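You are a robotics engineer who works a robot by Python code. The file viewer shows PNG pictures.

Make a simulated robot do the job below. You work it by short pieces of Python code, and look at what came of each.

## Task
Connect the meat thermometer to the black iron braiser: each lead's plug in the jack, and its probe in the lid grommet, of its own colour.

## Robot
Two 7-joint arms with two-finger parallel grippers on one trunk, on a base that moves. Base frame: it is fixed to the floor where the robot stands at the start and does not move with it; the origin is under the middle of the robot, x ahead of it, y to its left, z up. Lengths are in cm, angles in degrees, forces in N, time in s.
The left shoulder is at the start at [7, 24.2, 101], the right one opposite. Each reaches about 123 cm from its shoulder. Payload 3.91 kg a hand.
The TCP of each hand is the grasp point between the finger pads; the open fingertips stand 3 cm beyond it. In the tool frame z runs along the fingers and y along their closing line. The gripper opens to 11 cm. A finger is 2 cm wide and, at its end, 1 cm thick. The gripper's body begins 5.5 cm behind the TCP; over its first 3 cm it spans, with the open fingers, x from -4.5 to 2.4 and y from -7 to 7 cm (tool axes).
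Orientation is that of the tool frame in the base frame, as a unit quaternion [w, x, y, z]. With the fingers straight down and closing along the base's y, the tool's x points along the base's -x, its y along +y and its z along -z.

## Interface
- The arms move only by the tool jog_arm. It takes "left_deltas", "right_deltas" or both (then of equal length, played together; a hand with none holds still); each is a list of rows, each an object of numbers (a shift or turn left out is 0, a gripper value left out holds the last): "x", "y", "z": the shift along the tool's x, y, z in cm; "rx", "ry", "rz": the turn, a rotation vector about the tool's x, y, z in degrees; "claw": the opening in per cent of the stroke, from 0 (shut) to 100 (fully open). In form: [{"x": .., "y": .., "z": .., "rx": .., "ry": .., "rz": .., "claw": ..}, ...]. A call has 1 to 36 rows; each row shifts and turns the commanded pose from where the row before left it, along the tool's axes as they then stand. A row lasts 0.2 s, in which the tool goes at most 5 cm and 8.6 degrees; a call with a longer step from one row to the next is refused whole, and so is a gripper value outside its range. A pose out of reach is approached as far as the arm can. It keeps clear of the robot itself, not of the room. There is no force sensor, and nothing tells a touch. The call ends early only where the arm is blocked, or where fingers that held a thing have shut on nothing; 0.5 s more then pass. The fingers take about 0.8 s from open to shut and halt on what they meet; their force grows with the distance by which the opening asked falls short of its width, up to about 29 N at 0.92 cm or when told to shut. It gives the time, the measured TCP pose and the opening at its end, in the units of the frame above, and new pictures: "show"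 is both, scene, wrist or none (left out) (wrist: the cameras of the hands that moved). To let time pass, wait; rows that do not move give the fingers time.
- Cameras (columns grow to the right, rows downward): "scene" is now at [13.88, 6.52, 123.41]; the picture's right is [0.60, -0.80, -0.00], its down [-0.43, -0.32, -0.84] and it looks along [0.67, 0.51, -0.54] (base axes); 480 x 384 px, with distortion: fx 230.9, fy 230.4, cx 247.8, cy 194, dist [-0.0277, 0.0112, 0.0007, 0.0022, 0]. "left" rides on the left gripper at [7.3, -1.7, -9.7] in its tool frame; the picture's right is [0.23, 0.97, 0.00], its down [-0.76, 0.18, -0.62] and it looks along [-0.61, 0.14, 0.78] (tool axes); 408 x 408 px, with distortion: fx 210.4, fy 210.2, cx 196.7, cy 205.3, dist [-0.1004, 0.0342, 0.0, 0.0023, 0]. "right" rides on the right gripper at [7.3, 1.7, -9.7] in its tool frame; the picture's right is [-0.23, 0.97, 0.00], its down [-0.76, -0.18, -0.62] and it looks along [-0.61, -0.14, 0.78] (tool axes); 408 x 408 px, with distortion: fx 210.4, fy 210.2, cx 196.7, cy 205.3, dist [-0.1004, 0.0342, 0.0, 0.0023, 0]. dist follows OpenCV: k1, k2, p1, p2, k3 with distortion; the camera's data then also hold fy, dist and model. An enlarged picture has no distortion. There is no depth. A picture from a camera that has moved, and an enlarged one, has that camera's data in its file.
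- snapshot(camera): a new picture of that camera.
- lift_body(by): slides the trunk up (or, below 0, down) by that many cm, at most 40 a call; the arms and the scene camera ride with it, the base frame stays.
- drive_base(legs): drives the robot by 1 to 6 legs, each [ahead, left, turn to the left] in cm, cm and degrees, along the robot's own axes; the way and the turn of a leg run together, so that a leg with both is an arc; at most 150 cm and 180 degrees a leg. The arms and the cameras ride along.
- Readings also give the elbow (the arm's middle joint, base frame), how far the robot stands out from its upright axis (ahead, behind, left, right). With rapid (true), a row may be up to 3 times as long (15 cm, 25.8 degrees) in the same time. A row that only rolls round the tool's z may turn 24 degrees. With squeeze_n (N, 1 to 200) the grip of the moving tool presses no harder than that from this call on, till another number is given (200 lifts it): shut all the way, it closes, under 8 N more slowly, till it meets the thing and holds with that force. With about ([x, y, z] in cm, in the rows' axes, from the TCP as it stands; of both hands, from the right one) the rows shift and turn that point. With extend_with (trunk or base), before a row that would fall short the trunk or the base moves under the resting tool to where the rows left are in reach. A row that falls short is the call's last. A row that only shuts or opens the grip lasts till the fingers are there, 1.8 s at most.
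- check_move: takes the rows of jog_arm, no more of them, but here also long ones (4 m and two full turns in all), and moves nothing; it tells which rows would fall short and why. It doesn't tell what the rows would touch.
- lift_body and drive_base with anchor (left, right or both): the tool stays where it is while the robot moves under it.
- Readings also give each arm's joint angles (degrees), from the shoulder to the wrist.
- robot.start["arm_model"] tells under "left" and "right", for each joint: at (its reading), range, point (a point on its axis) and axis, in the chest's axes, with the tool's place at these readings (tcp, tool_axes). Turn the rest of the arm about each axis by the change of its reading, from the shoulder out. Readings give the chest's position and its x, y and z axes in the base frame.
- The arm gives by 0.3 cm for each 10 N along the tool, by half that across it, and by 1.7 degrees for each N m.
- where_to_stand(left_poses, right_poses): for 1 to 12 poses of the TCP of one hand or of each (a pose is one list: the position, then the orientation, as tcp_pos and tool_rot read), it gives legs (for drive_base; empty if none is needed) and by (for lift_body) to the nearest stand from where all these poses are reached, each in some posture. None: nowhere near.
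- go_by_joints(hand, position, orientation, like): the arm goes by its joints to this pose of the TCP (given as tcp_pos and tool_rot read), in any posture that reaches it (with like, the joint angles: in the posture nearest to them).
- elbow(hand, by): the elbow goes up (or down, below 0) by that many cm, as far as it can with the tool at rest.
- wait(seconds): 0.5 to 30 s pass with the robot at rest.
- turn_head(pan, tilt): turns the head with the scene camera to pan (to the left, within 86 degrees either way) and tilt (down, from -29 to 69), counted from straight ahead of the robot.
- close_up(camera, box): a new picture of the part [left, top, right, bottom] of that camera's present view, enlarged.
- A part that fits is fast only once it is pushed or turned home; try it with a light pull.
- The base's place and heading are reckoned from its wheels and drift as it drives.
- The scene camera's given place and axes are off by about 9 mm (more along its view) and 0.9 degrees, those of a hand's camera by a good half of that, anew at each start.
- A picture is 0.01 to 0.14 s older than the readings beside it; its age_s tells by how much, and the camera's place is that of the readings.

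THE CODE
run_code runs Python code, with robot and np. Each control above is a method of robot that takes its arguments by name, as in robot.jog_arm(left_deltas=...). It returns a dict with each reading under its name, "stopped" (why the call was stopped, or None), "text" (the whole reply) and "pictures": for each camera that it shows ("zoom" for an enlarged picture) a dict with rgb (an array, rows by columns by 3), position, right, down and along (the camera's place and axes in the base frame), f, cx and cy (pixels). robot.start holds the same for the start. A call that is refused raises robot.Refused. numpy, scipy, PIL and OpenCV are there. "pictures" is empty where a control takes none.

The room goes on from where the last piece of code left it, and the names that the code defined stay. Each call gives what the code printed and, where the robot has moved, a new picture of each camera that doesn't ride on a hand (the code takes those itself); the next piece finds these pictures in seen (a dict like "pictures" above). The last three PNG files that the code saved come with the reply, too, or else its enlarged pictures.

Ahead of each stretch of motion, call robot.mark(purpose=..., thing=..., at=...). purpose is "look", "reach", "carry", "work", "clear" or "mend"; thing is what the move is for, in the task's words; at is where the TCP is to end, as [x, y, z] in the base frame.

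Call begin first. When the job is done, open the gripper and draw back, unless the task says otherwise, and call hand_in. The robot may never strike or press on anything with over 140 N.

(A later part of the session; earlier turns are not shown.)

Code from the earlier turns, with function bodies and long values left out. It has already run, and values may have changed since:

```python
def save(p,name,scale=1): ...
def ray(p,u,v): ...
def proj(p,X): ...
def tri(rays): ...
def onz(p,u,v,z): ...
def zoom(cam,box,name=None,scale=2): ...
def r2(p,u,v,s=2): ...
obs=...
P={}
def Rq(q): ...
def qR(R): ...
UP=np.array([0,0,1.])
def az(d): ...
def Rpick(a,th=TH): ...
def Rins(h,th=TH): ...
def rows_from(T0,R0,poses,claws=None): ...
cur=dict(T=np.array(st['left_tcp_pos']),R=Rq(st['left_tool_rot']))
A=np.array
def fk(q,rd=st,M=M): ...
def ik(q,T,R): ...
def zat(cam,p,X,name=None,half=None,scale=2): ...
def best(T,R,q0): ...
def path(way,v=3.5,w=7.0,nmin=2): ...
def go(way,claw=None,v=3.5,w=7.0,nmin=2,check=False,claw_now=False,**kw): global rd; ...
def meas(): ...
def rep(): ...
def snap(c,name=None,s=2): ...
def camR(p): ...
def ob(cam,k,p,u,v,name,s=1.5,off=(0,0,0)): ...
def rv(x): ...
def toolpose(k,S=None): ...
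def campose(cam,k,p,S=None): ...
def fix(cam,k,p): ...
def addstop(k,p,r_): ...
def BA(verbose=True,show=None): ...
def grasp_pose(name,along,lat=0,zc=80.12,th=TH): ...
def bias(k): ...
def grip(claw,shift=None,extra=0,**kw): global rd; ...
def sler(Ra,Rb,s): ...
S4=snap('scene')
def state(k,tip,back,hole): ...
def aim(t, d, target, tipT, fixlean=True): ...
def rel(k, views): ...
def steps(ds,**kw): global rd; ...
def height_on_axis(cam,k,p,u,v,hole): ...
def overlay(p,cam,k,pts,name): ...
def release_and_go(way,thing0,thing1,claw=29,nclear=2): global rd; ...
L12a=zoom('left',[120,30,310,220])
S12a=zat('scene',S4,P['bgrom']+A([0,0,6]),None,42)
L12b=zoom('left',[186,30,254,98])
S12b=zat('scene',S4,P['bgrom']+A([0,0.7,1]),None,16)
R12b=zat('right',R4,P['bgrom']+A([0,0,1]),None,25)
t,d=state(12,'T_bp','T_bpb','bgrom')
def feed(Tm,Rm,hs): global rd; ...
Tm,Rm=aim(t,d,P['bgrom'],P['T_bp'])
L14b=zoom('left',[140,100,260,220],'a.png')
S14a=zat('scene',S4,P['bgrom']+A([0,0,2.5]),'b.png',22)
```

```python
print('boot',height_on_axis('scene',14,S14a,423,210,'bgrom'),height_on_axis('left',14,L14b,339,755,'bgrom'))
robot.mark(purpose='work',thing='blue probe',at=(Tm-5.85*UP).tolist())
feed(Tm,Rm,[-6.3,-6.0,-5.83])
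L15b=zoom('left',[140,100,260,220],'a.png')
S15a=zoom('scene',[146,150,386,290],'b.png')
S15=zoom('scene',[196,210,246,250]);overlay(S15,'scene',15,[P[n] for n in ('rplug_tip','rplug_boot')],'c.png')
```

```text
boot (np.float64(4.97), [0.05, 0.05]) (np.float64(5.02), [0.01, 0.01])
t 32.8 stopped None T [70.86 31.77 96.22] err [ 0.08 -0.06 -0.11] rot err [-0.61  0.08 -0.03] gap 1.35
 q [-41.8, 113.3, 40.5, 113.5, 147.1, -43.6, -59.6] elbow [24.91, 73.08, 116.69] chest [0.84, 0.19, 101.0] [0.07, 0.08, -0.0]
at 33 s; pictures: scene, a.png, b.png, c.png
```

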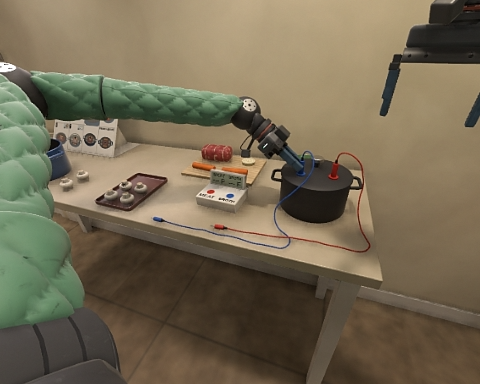

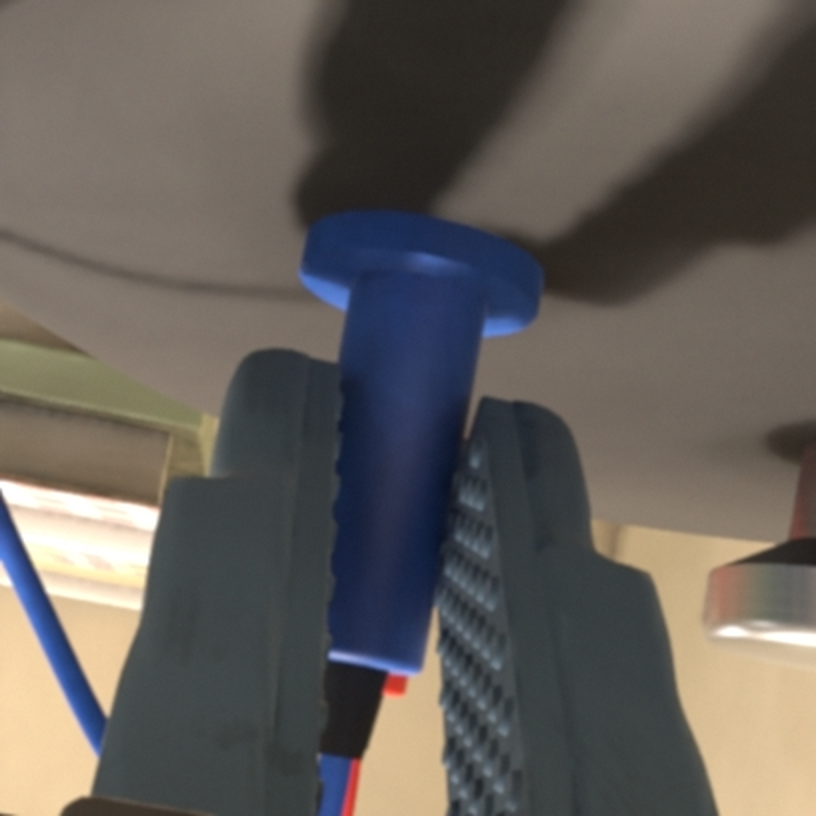

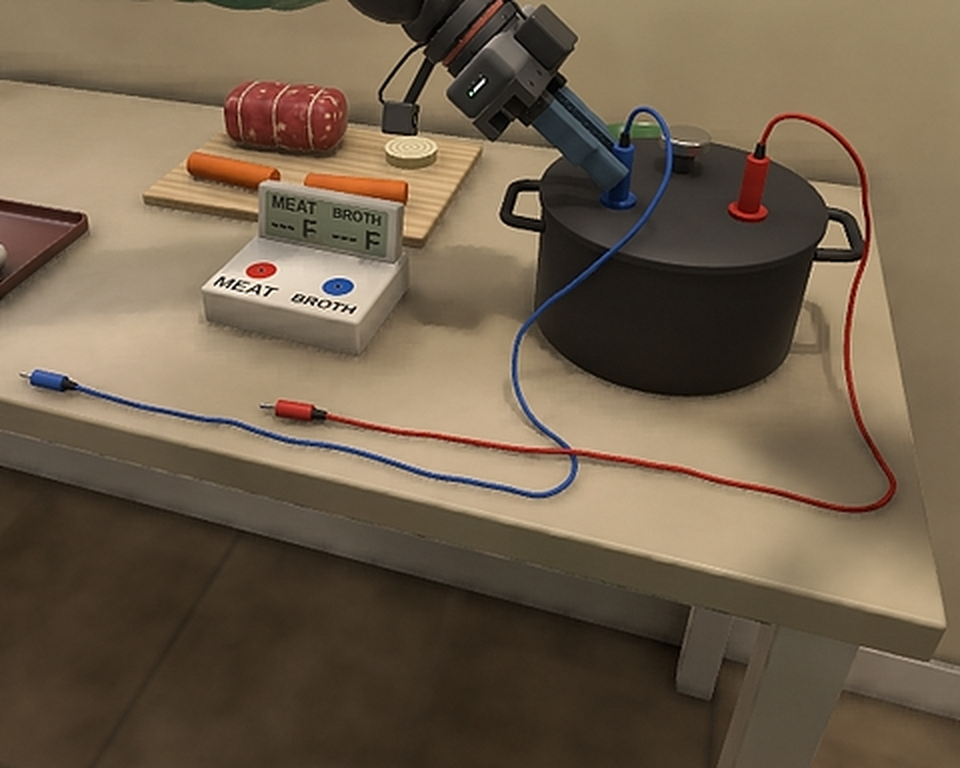

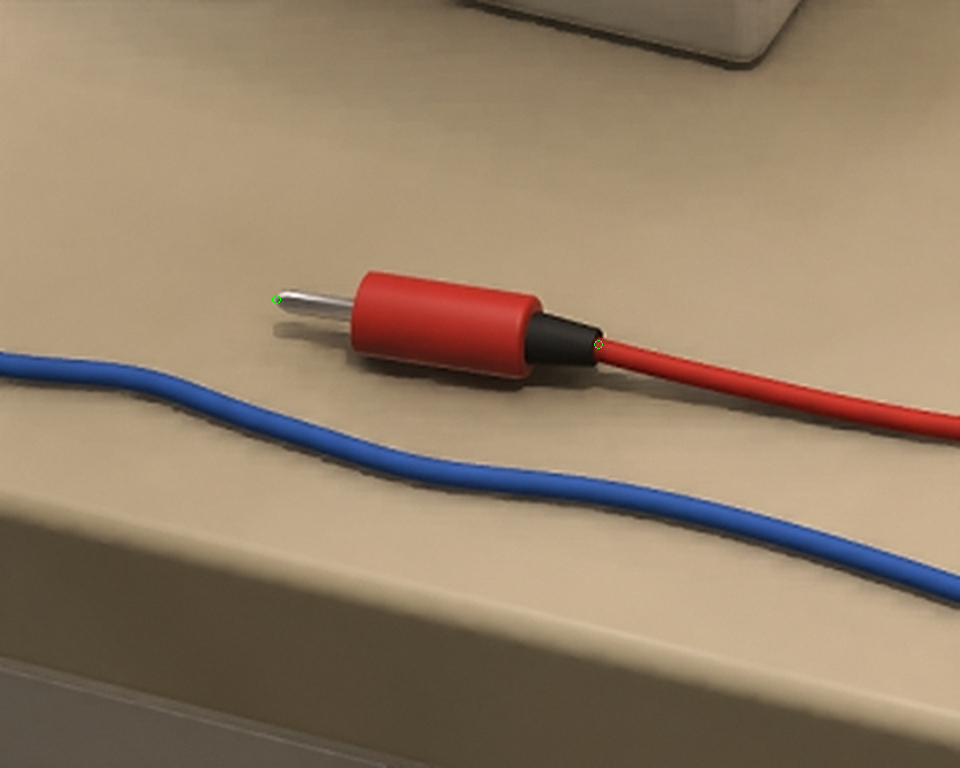

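```python
z=zoom('scene',[136,200,186,240]);overlay(z,'scene',15,[P[n] for n in ('bplug_tip','bplug_boot')],'a.png')
Tg,Rg=grasp_pose('bplug',1.55,0,80.25)
bT=A([.15,-.2,0.0]);Tc=Tg-bT
Rc=cur['R']
way=[(cur['T']-5*Rc[:,2],Rc),(A([63,42,101.5]),sler(Rc,Rg,.25)),(Tc+A([1.5,-1.5,7]),sler(Rc,Rg,.95)),(Tc+2.5*UP,Rg),(Tc,Rg)]
print(A([T+R@A([0,0,3]) for T,R in path(way)]))
go(way,check=True)
```

```text
[[71.22 30.66 95.48]
 [70.63 32.69 97.24]
 [69.34 35.04 98.1 ]
 [67.21 37.25 98.62]
 [64.78 39.35 98.88]
 [62.55 41.42 98.77]
 [60.29 43.51 98.33]
 [57.91 45.6  97.62]
 [55.48 47.67 96.67]
 [53.06 49.7  95.52]
 [50.7  51.68 94.18]
 [48.47 53.57 92.71]
 [46.42 55.37 91.12]
 [44.6  57.04 89.46]
 [43.08 58.57 87.74]
 [41.77 59.96 84.92]
 [41.53 60.25 82.27]
 [41.53 60.25 80.89]]
18 every row is in reach
at 33 s; pictures: scene, a.png
```

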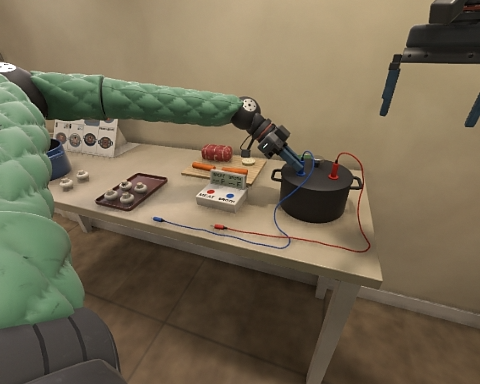

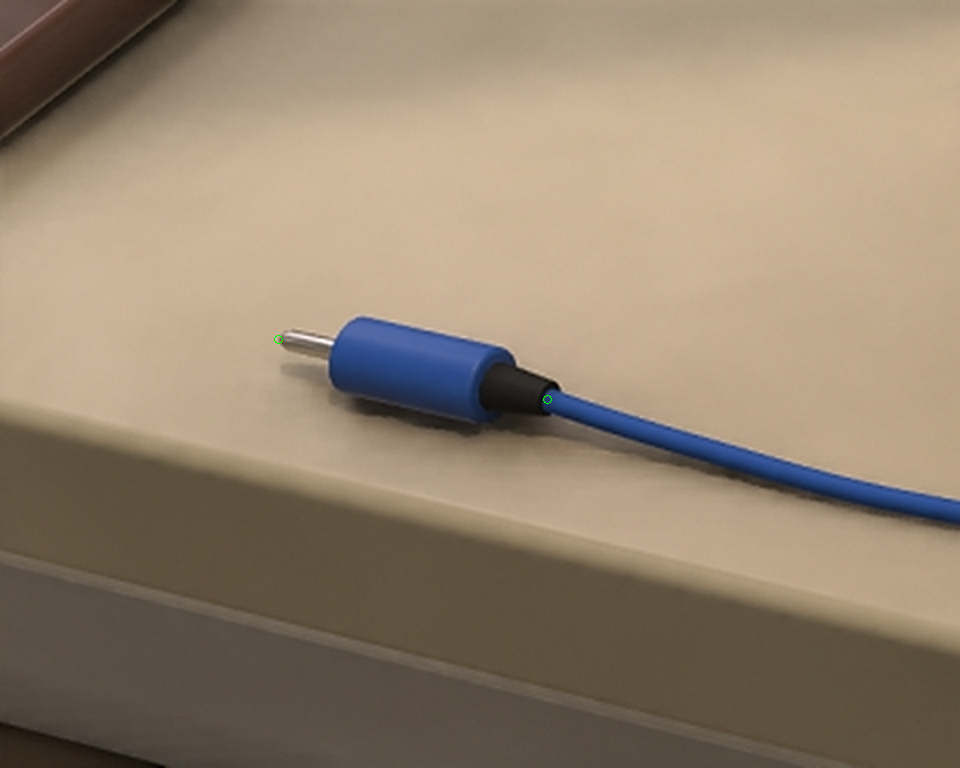

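```python
release_and_go(way,'blue probe','blue plug',claw=26)
L16=zoom('left',[140,100,260,220],'a.png');addstop(16,L16,rd)
S16=zoom('scene',[136,200,186,240],'b.png')
S16b=zat('scene',S4,(P['rgrom']+P['bgrom'])/2+A([0,0,2.5]),'c.png',30)
```

```text
t 39.4 stopped None T [42.14 58.31 83.4 ] err [ 0.01 -0.1   0.21] rot err [-0.15  0.03 -0.17] gap 2.84
 q [-1.1, 114.9, -15.9, 138.2, 77.2, -96.4, -24.5] elbow [11.17, 73.67, 122.79] chest [0.75, 0.43, 100.91] [0.07, 0.08, -0.0]
stop 16 cam-derived [42.11 58.33 83.33] read [42.14 58.31 83.4 ] drot [-0.03  0.04  0.04]
at 39 s; pictures: scene, a.png, b.png, c.png
```

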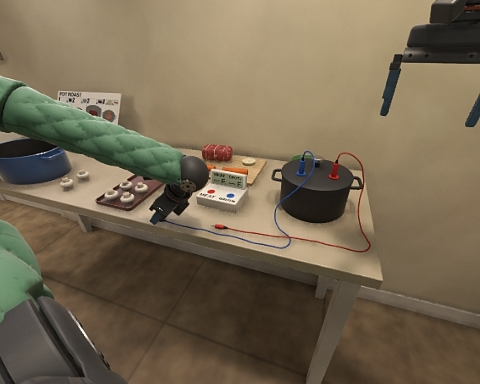

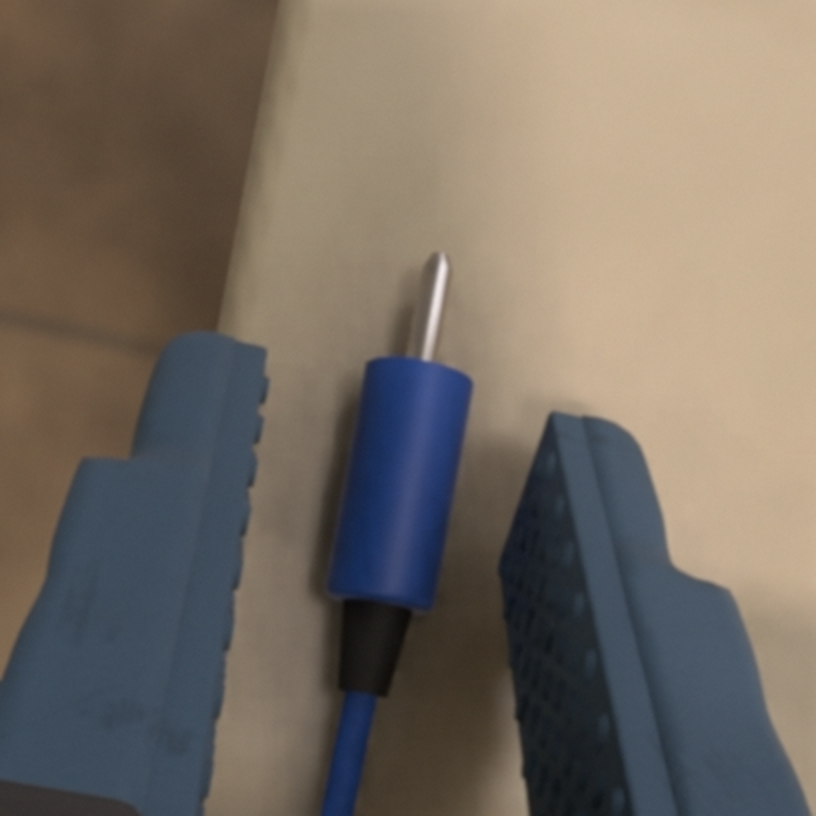

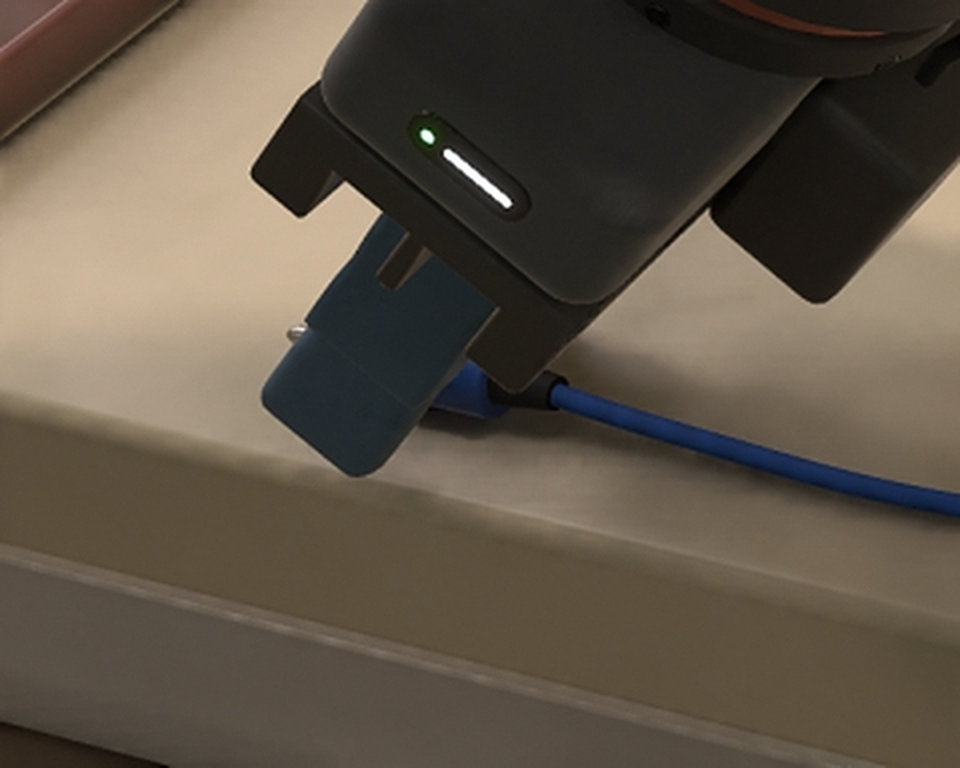

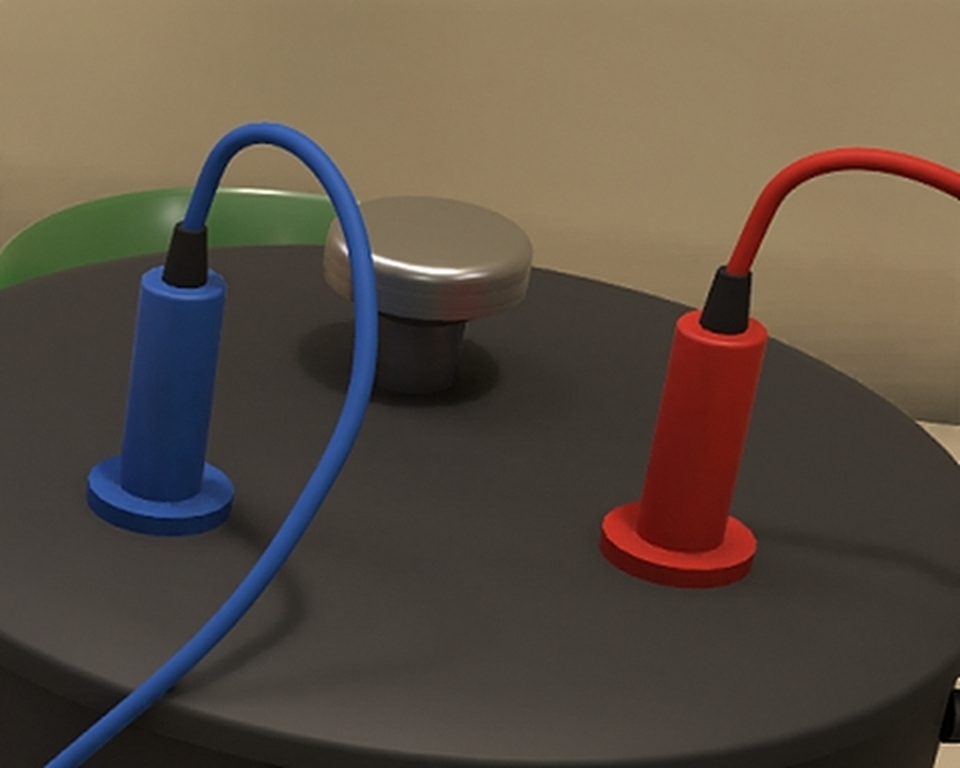

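```python
for n,u,v in (('bplug_tip',442,251),('bplug_boot',364,692)): ob('left',16,L16,u,v,n,2)
for n,u,v in (('bplug_tip',287,333),('bplug_boot',558,394)): ob('scene',16,S16,u,v,n,2)
BA(show=['bplu'])
T,R=toolpose(16);c=T+R@A([-1,0,3]);print('corner',c);print(R.T@(P['bplug_tip']-T),R.T@(P['bplug_boot']-T))
Tg,Rg=grasp_pose('bplug',1.55,0,80.02);sh=Tg+Rg@A([-1,0,3])-c;print(sh)
assert np.linalg.norm(sh)<.7
grip(0,shift=sh)
L17=zoom('left',[140,100,260,220],'a.png');addstop(17,L17,rd)
S17=zoom('scene',[136,200,186,240],'b.png')
T,R=toolpose(17);print('corner',T+R@A([-1,0,3]));print(R.T@(P['bplug_tip']-T),R.T@(P['bplug_boot']-T))
```

```text
('p', 'bplug_boot') [42.42 57.86 80.51] +- [0.05 0.05 0.06]
('p', 'bplug_tip') [40.86 62.64 80.51] +- [0.05 0.05 0.07]
cost 82.7 n 200
corner [41.71 59.39 80.44]
[1.62 0.2  5.09] [-2.24  0.21  1.87]
[ 0.23 -0.06 -0.42]
t 40.3 stopped None T [42.35 58.06 82.92] err [-0.01 -0.3   0.15] rot err [-0.06 -0.04 -0.2 ] gap 1.08
 q [-2.3, 114.4, -14.9, 138.0, 76.8, -96.7, -24.1] elbow [11.45, 73.7, 122.23] chest [0.74, 0.4, 100.92] [0.07, 0.08, -0.0]
stop 17 cam-derived [42.34 58.08 82.92] read [42.35 58.06 82.92] drot [-0.02  0.03  0.05]
corner [41.99 59.17 79.98]
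[ 2.14 -0.01  4.93] [-1.71  0.01  1.7 ]
at 40 s; pictures: scene, a.png, b.png
```

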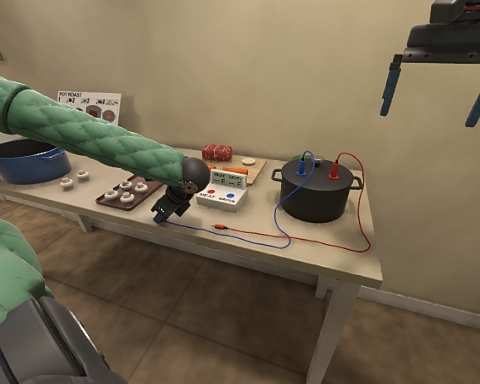

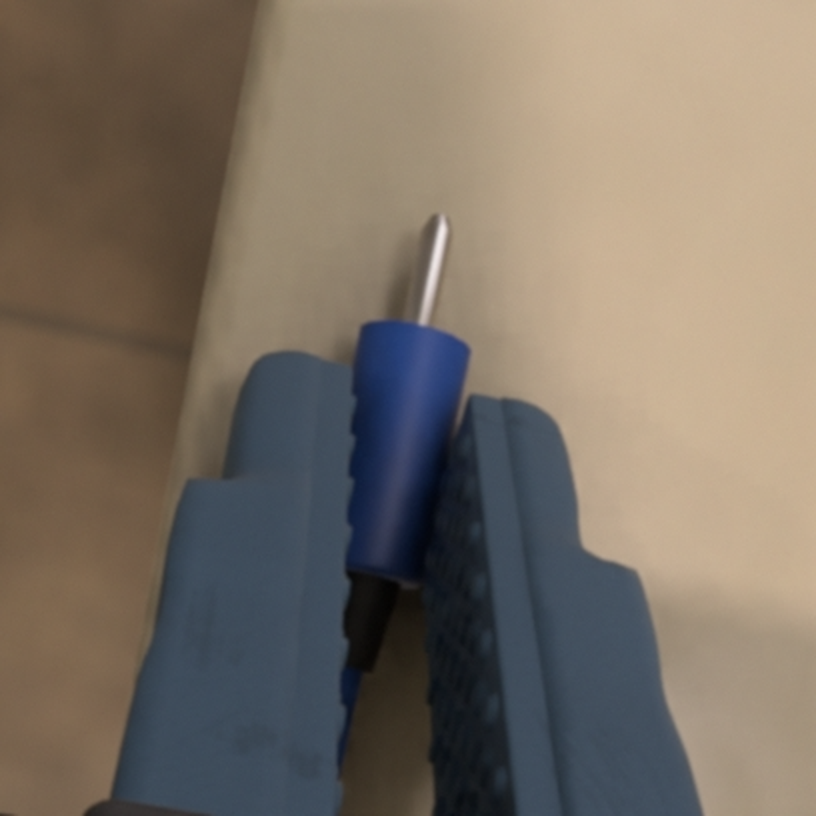

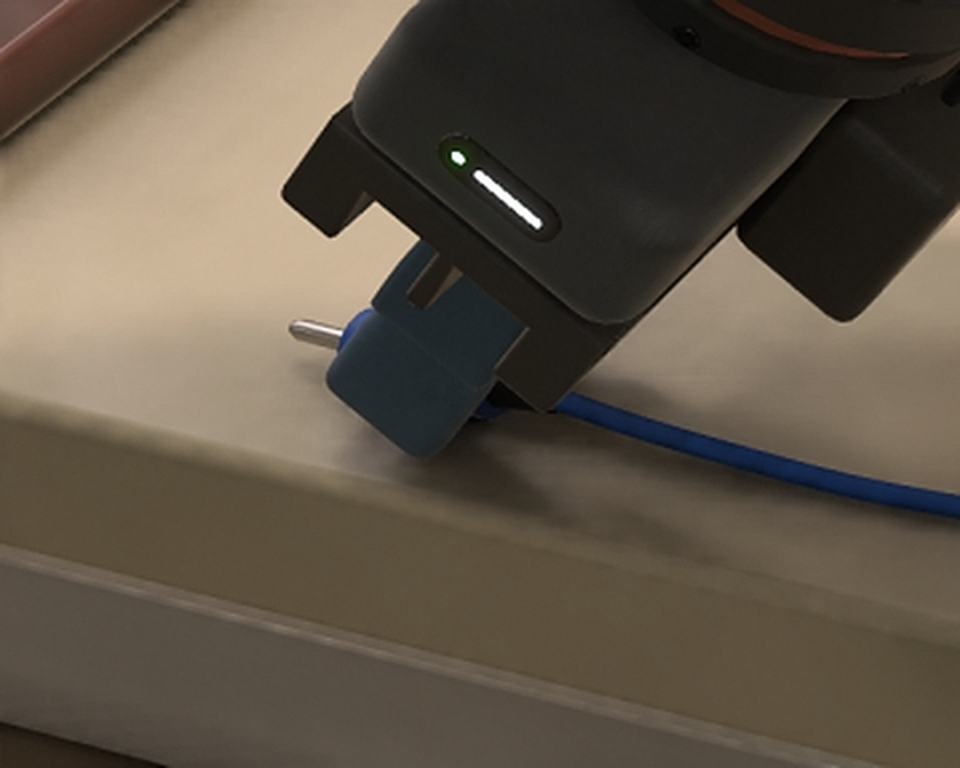

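```python
P['T_bl']=A([2.14,0,4.9]);P['T_blb']=A([-1.71,0,1.67])
# thermometer as two boxes in its own frame
tb=P['rjack']-P['bjack'];tb[2]=0;tb/=np.linalg.norm(tb);ta=np.cross(tb,UP);to=(P['rjack']+P['bjack'])/2
for k in ('disp_tl','disp_tr','therm_fl','therm_fr'):
    X,e=tri([r2(fix(c,0,o[0]),*o[1:]) for c,o in zip(('scene','left'),obs[k])]);print(k,A([(X-to)@ta,(X-to)@tb,X[2]]),e)
boxes=[(A([-3.9,-7,80]),A([7.5,7,83.5])),(A([4.9,-6.6,83]),A([7.2,6.6,88.3]))]
import itertools
parts={'body':[(x,y,z) for x in (-4.5,0,2.4) for y in np.linspace(-7,7,15) for z in (-5.5,-8.5,-12)],
'cam':[(x,y,z) for x,z in ((6,-10.7),(8.6,-8.7),(10.8,-11.5)) for y in (-3.8,0)],'tip':[P['T_bl']]}
def clear(way):
    for n,pts in parts.items():
        m=[]
        for T,R in path(way):
            X=T+A(pts)@R.T;Y=np.c_[(X-to)@ta,(X-to)@tb,X[:,2]]
            m.append(min(np.linalg.norm(np.maximum(0,np.maximum(l-Y,Y-h)),axis=1).min() for l,h in boxes))
        print(n,A(m).round(1))
Ri=Rins(-38);Th=P['bjack']+0.85*UP-Ri@P['T_bl']+A([.05,.15,-.1]);print(Th)
way=[(A([44.5,55.5,90.5]),sler(cur['R'],Ri,.15)),(A([55.5,49.8,92.5]),sler(cur['R'],Ri,.85)),(Th,Ri)]
clear(way+[(Th-2.3*UP,Ri)])
go(way+[(Th-3*UP,Ri)],check=True)
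```

```text
disp_tl [ 5.84  6.49 88.13] [0.05, 0.05]
disp_tr [ 5.93 -6.42 88.  ] [0.11, 0.11]
therm_fl [-3.92  6.88 83.19] [0.11, 0.11]
therm_fr [-3.83 -6.88 83.06] [0.07, 0.07]
[58.95 49.37 89.02]
body [ 4.3  6.9 10.  11.3 12.3 12.5 12.7 12.8 12.9 12.9 12.4 11.5 10.5  8.9
  5.9  4.5  3.8]
cam [17.1 19.5 21.8 22.1 21.9 21.5 21.  20.2 19.3 18.2 16.9 15.5 14.  11.8
  8.2  6.2  5.4]
tip [14.2 13.2 12.4 11.3 10.1  9.1  8.1  7.3  6.4  5.5  4.7  4.   3.8  3.5
  1.8  0.   0. ]
17 every row is in reach
at 40 s; pictures: scene
```

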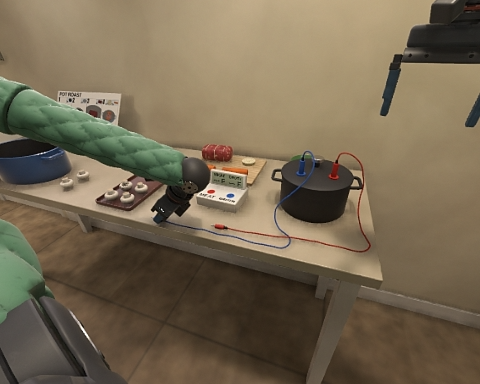

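```python
robot.mark(purpose='carry',thing='blue plug',at=Th.tolist())
go(way)
L18=zoom('left',[140,95,260,215],'a.png');addstop(18,L18,rd)
S18=zat('scene',S4,P['bjack']+A([0,0,2.8]),'b.png',18)
L18b=zoom('left',[175,90,243,158],'c.png')
```

```text
t 44.0 stopped None T [59.04 49.26 89.18] err [ 0.09 -0.11  0.16] rot err [-0.04 -0.14  0.16] gap 1.07
 q [40.1, 104.9, -46.3, 128.3, 111.0, -30.0, -20.4] elbow [1.71, 77.22, 111.12] chest [0.73, 0.48, 100.91] [0.07, 0.08, -0.0]
stop 18 cam-derived [58.89 49.22 89.22] read [59.04 49.26 89.18] drot [ 0.02  0.02 -0.15]
at 44 s; pictures: scene, a.png, b.png, c.png
```

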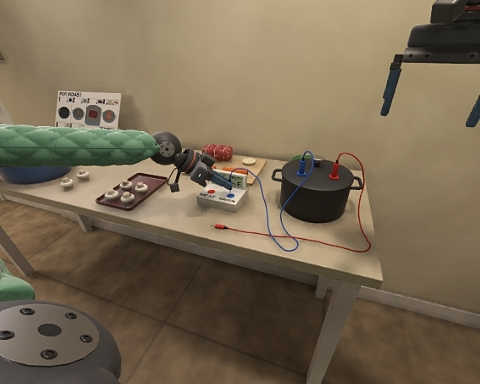

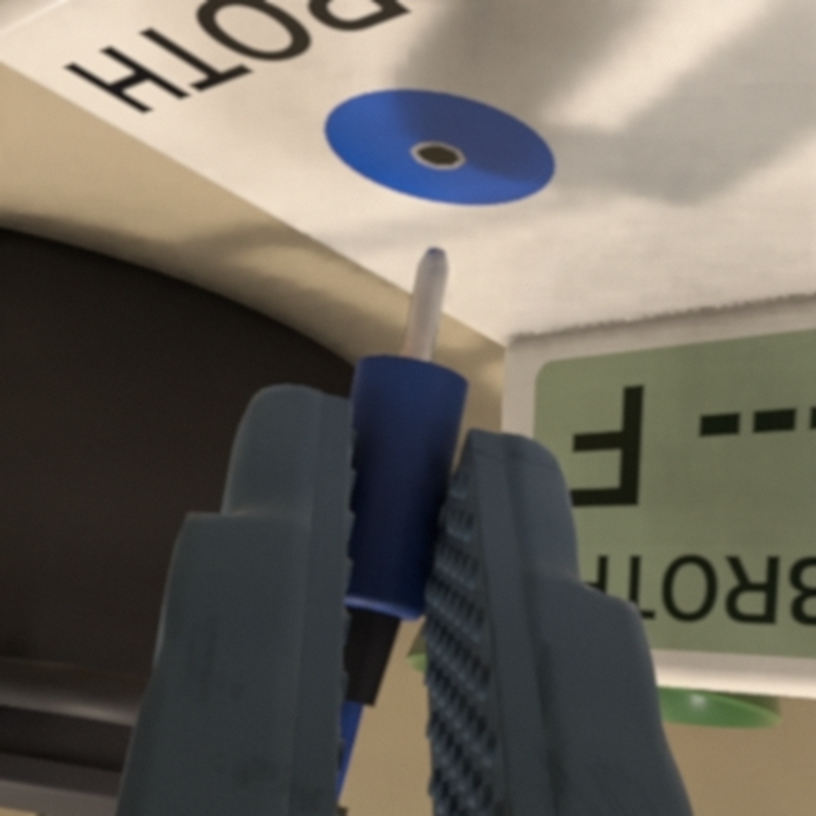

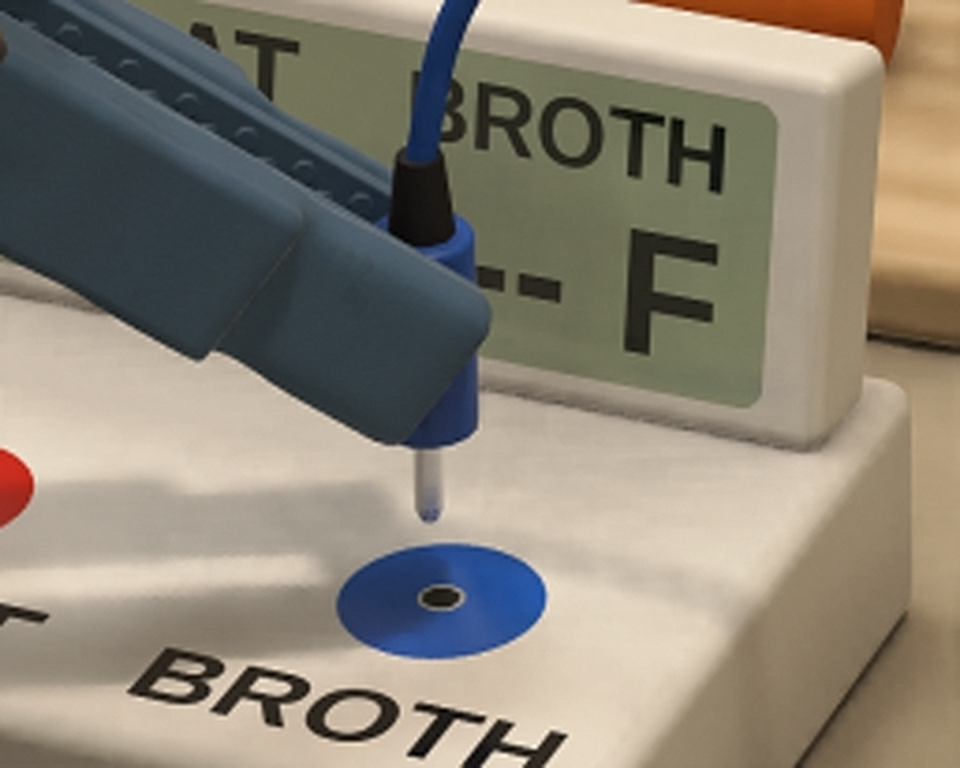

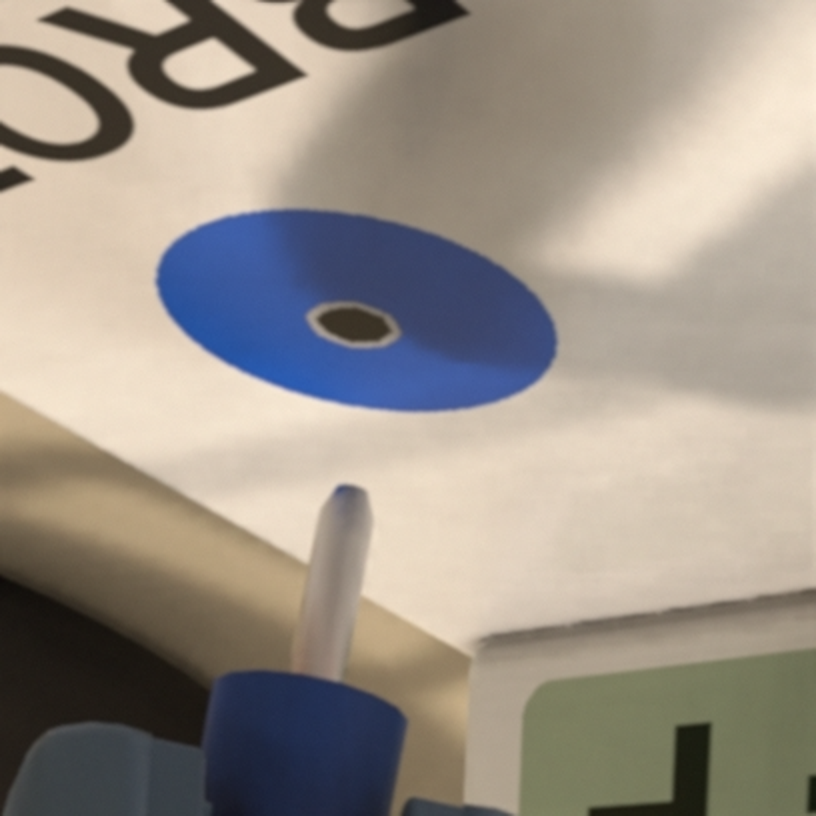

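```python
ob('left',18,L18b,354,324.5,'bjack');ob('left',18,L18b,350,488,'T_bl',2);ob('left',18,L18,351,702,'T_blb',2.5)
ob('scene',18,S18,441.5,597.5,'bjack',2);ob('scene',18,S18,429.5,519,'T_bl',2.5);ob('scene',18,S18,421,158,'T_blb',2.5)
BA(show=['T_bl','jack'])
t,d=state(18,'T_bl','T_blb','bjack')
off=rel(18,[('left',L18b,(350,488),(354,324.5)),('scene',S18,(429.5,519),(441.5,597.5))])
```

```text
('p', 'T_bl') [2.09 0.01 4.72] +- [0.04 0.05 0.07]
('p', 'T_blb') [-1.79 -0.03  1.67] +- [0.05 0.05 0.06]
('p', 'bjack') [60.76 47.74 83.51] +- [0.05 0.04 0.04]
('p', 'rjack') [58.96 54.52 83.52] +- [0.05 0.05 0.05]
cost 84.1 n 212
tip [60.79 47.89 84.55] tip-hole [0.04 0.15 1.04] len 4.939716056119026 lean deg [-1.03  1.44]
tip-hole [0.04 0.15 1.04] hole [60.75 47.74 83.52] [0.0, 0.0] [0.0, 0.0]
at 44 s; pictures: none, as the robot has not moved
```

```python
d2=d*A([.7,.7,1]);d2/=np.linalg.norm(d2)
Tm,Rm=aim(t,d2,P['bjack'],P['T_bl'])
robot.mark(purpose='work',thing='blue plug',at=(Tm-1.4*UP).tolist())
feed(Tm,Rm,[.75,.45,.15,-.1,-.35,-.6])
L19=zoom('left',[140,95,260,215],'a.png');addstop(19,L19,rd)
S19=zat('scene',S4,P['bjack']+A([0,0,2.8]),'b.png',18)
```

```text
t 45.5 stopped None T [58.95 49.24 87.63] err [ 0.09 -0.06  0.3 ] rot err [ 0.02 -0.44  0.26] gap 1.07
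 q [40.0, 104.8, -48.8, 128.6, 111.7, -26.7, -22.4] elbow [1.71, 77.18, 111.14] chest [0.7, 0.46, 100.92] [0.07, 0.08, -0.0]
stop 19 cam-derived [58.79 49.09 87.62] read [58.95 49.24 87.63] drot [-0.1   0.03 -0.14]
at 46 s; pictures: scene, a.png, b.png
```

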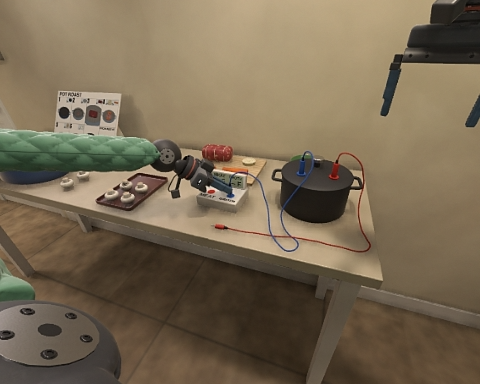

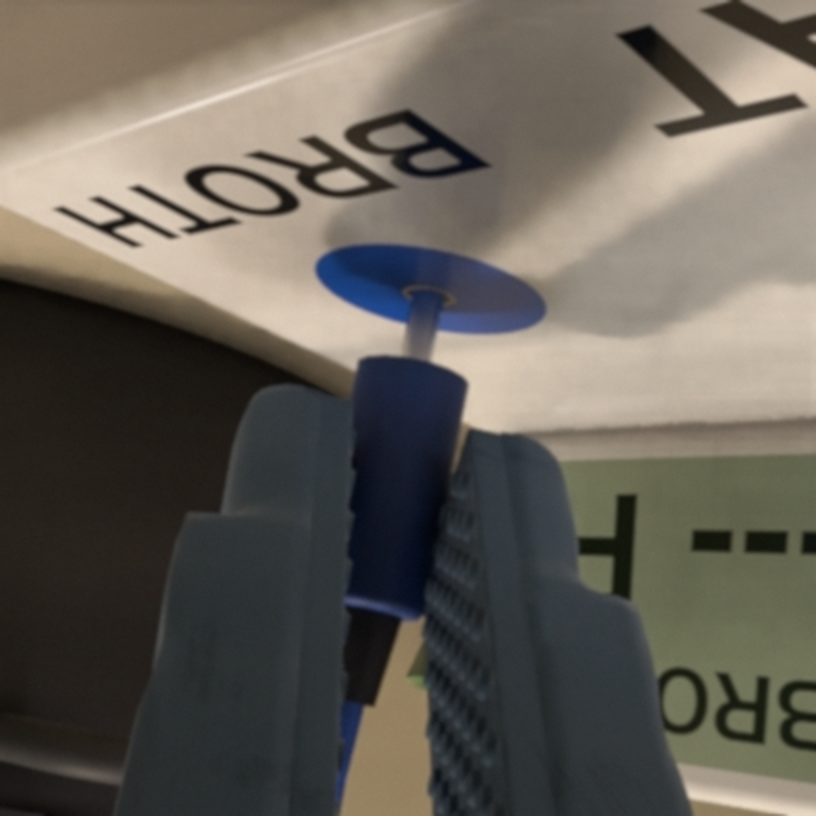

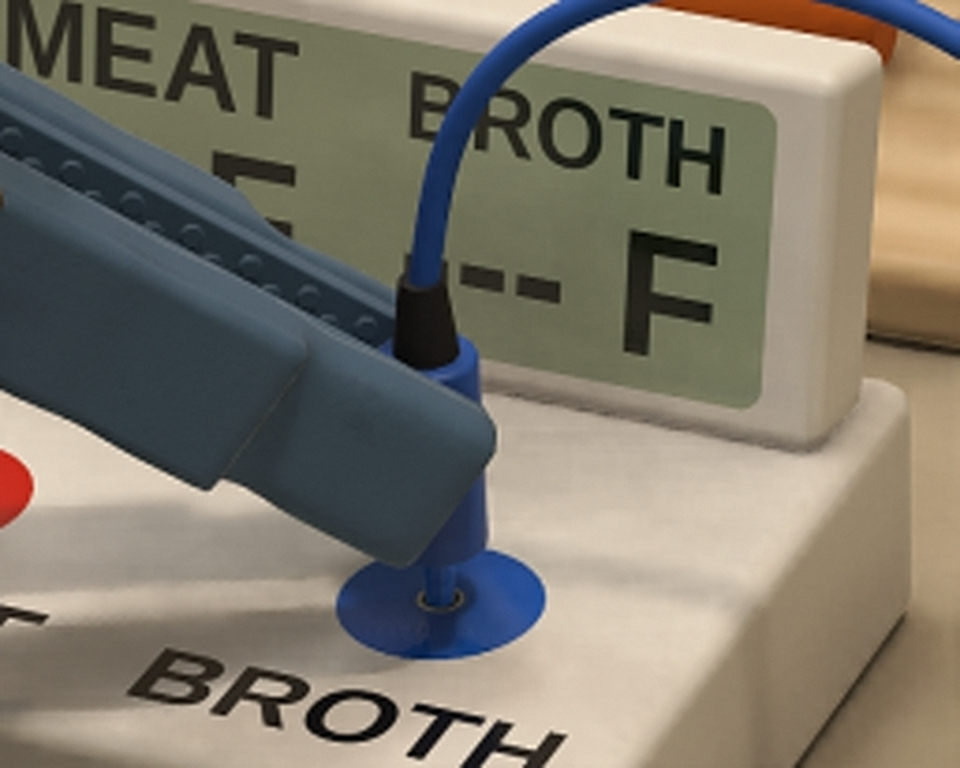

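```python
feed(Tm,Rm,[-.9,-1.25,-1.55,-1.8,-1.95])
L20=zoom('left',[140,95,260,215],'a.png');addstop(20,L20,rd)
S20=zat('scene',S4,P['bjack']+A([0,0,2.8]),'b.png',18)
```

```text
t 46.7 stopped None T [59.03 49.2  86.63] err [ 0.17 -0.1   0.65] rot err [-0.24 -0.89  0.21] gap 1.07
 q [39.8, 104.6, -50.0, 128.5, 111.7, -25.1, -23.4] elbow [1.86, 77.3, 110.77] chest [0.63, 0.34, 100.94] [0.07, 0.08, -0.0]
stop 20 cam-derived [58.79 49.17 86.68] read [59.03 49.2  86.63] drot [-0.12  0.07  0.03]
at 47 s; pictures: scene, a.png, b.png
```

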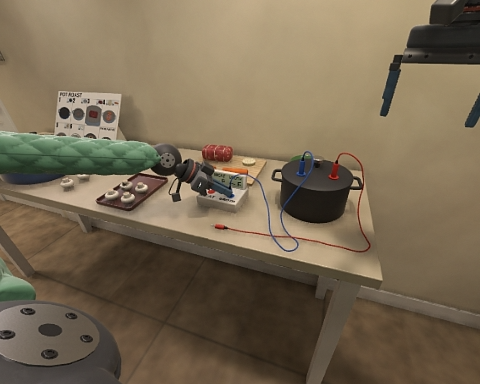

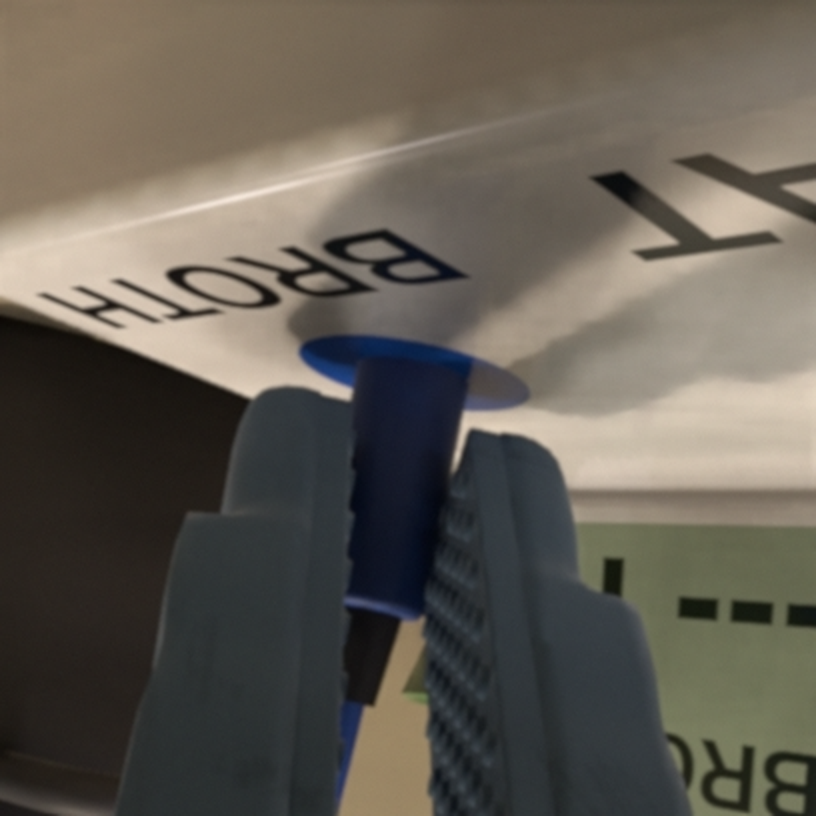

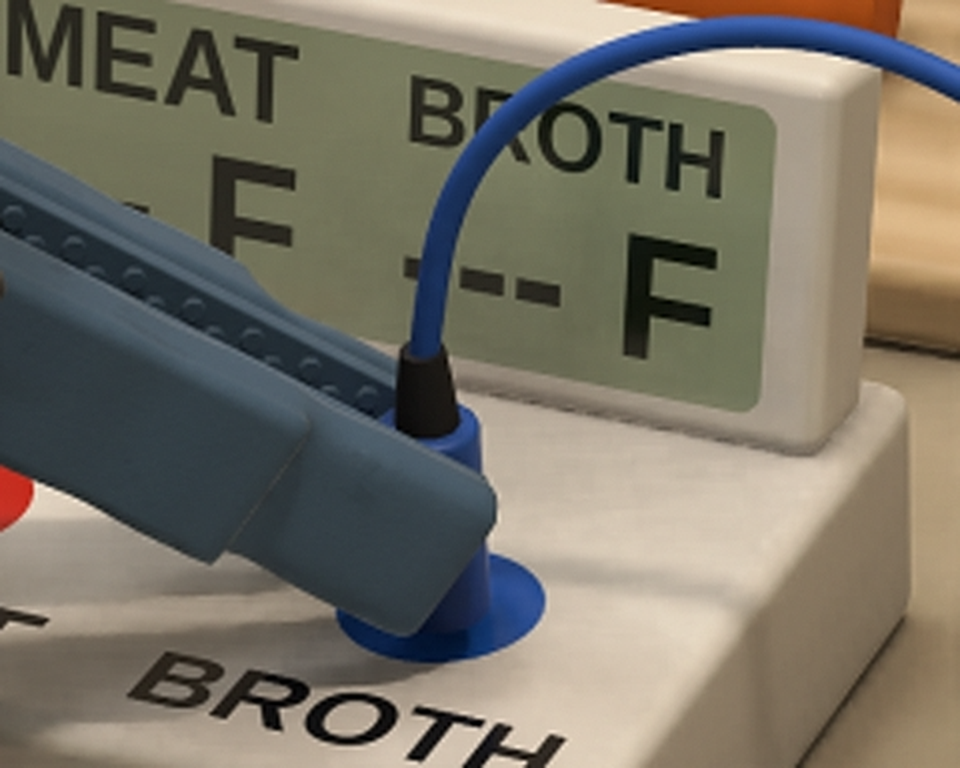

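```python
o_=rel(20,[('left',L20,(351,702),(414,373)),('scene',S20,(423,351),(441,601)) ])
robot.mark(purpose='work',thing='blue plug',at=(Tm-1.27*UP).tolist())
if o_[2]<3.68:
    feed(Tm,Rm,[-1.65,-1.4,-1.27])
L21=zoom('left',[140,95,260,215],'a.png');addstop(21,L21,rd)
S21=zat('scene',S4,P['bjack']+A([0,0,2.8]),'b.png',18)
S21a=zoom('scene',[190,150,330,262]);overlay(S21a,'scene',21,[P[n] for n in ('rplug_tip','rplug_boot','rjack')],'c.png')
```

```text
tip-hole [-0.06 -0.01  3.56] hole [60.77 47.74 83.48] [0.01, 0.01] [0.01, 0.01]
t 47.4 stopped None T [59.1  49.06 86.65] err [ 0.24 -0.24 -0.01] rot err [-0.15  0.    0.1 ] gap 1.07
 q [39.8, 104.4, -49.4, 128.3, 111.8, -26.5, -22.9] elbow [2.22, 77.13, 110.7] chest [0.71, 0.41, 100.83] [0.07, 0.08, -0.0]
stop 21 cam-derived [58.96 49.17 86.61] read [59.1  49.06 86.65] drot [-0.07  0.05 -0.12]
at 47 s; pictures: scene, a.png, b.png, c.png
```

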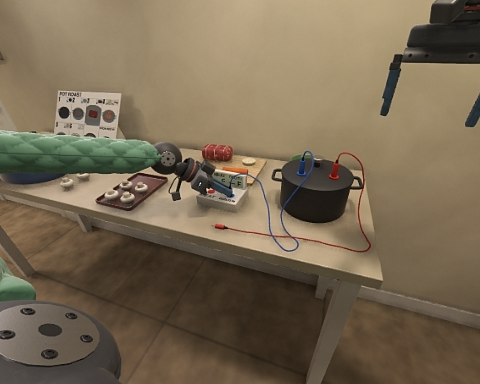

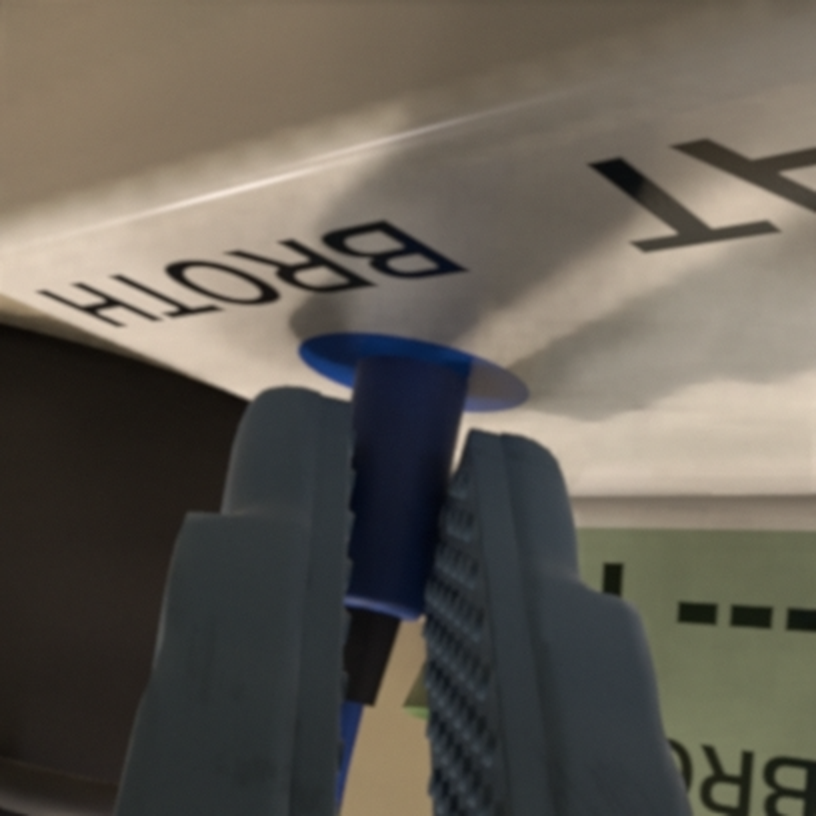

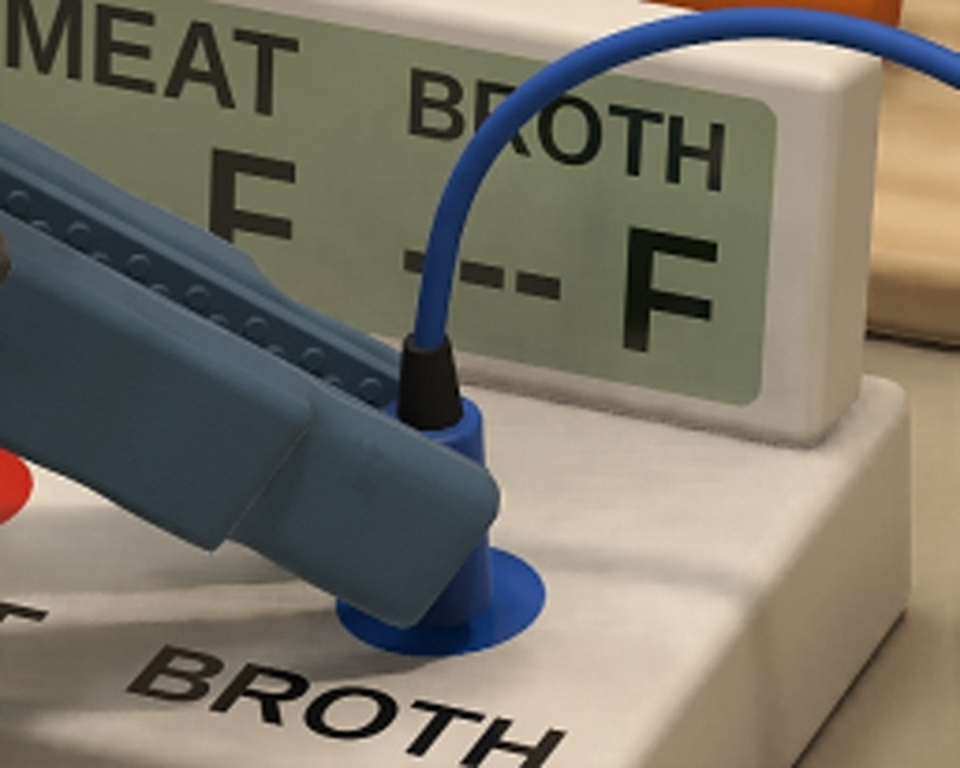

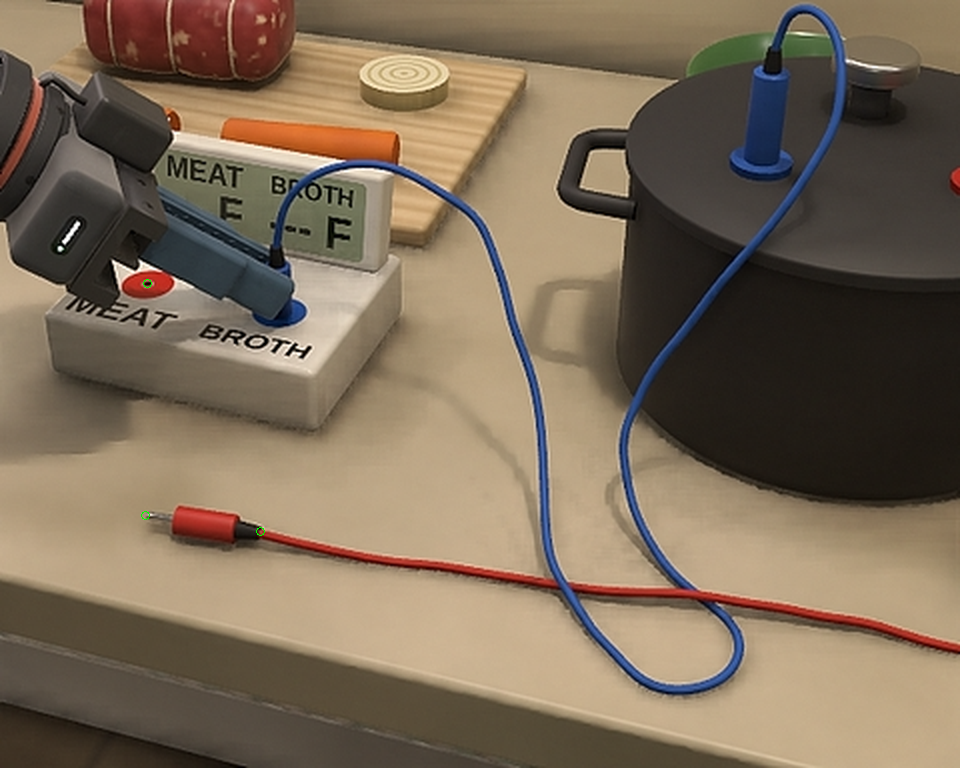

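```python
boxes.append((A([-1,-14,83]),A([1.5,-2.5,90.5])))  # blue plug and the arch of its lead
Tg,Rg=grasp_pose('rplug',1.5,0,80.25)
bT=A([-.05,-.15,0.15]);Tc=Tg-bT
Rc=cur['R']
way=[(cur['T']-4.5*Rc[:,2],Rc),(A([52,48,90.5]),sler(Rc,Rg,.45)),(Tc+A([-.3,.8,4.5]),sler(Rc,Rg,.97)),(Tc+2*UP,Rg),(Tc,Rg)]
parts['tip']=[(x,y,3) for x in (-1,1) for y in (-2.4,2.4)]
clear(way)
print(A([T+R@A([0,0,3]) for T,R in path(way)]))
go(way,check=True)
```

```text
body [5.  7.3 8.4 8.7 8.5 8.1 7.6 7.1 6.7 6.1 5.4 4.5 3.5 2.6 2.2 2.3 2.4 2.4]
cam [ 6.7  9.1 10.8 12.2 13.4 14.5 15.5 16.4 16.8 16.5 16.2 15.8 15.5 15.1
 14.5 13.6 11.7 11. ]
tip [1.1 2.5 3.  3.1 3.2 3.5 3.9 4.3 4.7 4.8 4.9 5.  5.1 5.2 5.3 5.4 5.3 5.3]
[[59.74 48.71 85.84]
 [58.12 49.99 87.51]
 [56.9  50.03 87.68]
 [55.84 49.83 87.72]
 [54.92 49.46 87.72]
 [54.13 48.99 87.69]
 [53.43 48.47 87.65]
 [52.83 47.99 87.59]
 [52.29 47.56 87.53]
 [51.78 47.1  87.41]
 [51.28 46.59 87.24]
 [50.83 46.04 86.99]
 [50.44 45.44 86.66]
 [50.11 44.81 86.23]
 [49.86 44.15 85.69]
 [49.76 43.39 84.84]
 [49.98 42.88 82.1 ]
 [49.98 42.88 80.74]]
18 every row is in reach
at 47 s; pictures: scene
```

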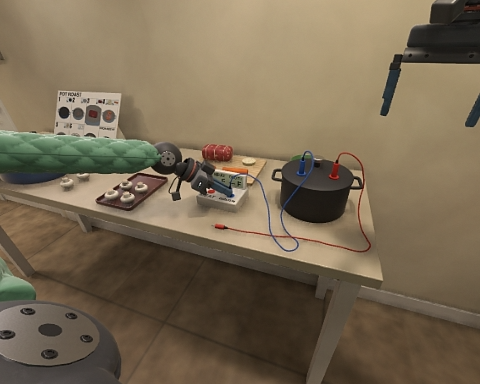

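```python
release_and_go(way,'blue plug','red plug',claw=26)
L22=zoom('left',[140,100,260,220],'a.png');addstop(22,L22,rd)
S22=zoom('scene',[190,180,266,240],'b.png')
L22b=zoom('left',[240,20,408,188],'c.png')
```

```text
t 54.2 stopped None T [50.84 41.17 83.07] err [0.08 0.06 0.03] rot err [-0.21  0.08  0.08] gap 2.87
 q [120.2, 63.9, -128.3, 133.3, 90.9, -113.4, -1.4] elbow [30.75, 71.29, 112.32] chest [0.85, 0.34, 100.88] [0.07, 0.08, -0.0]
stop 22 cam-derived [50.45 41.21 83.16] read [50.84 41.17 83.07] drot [ 0.08 -0.04  0.03]
at 54 s; pictures: scene, a.png, b.png, c.png
```

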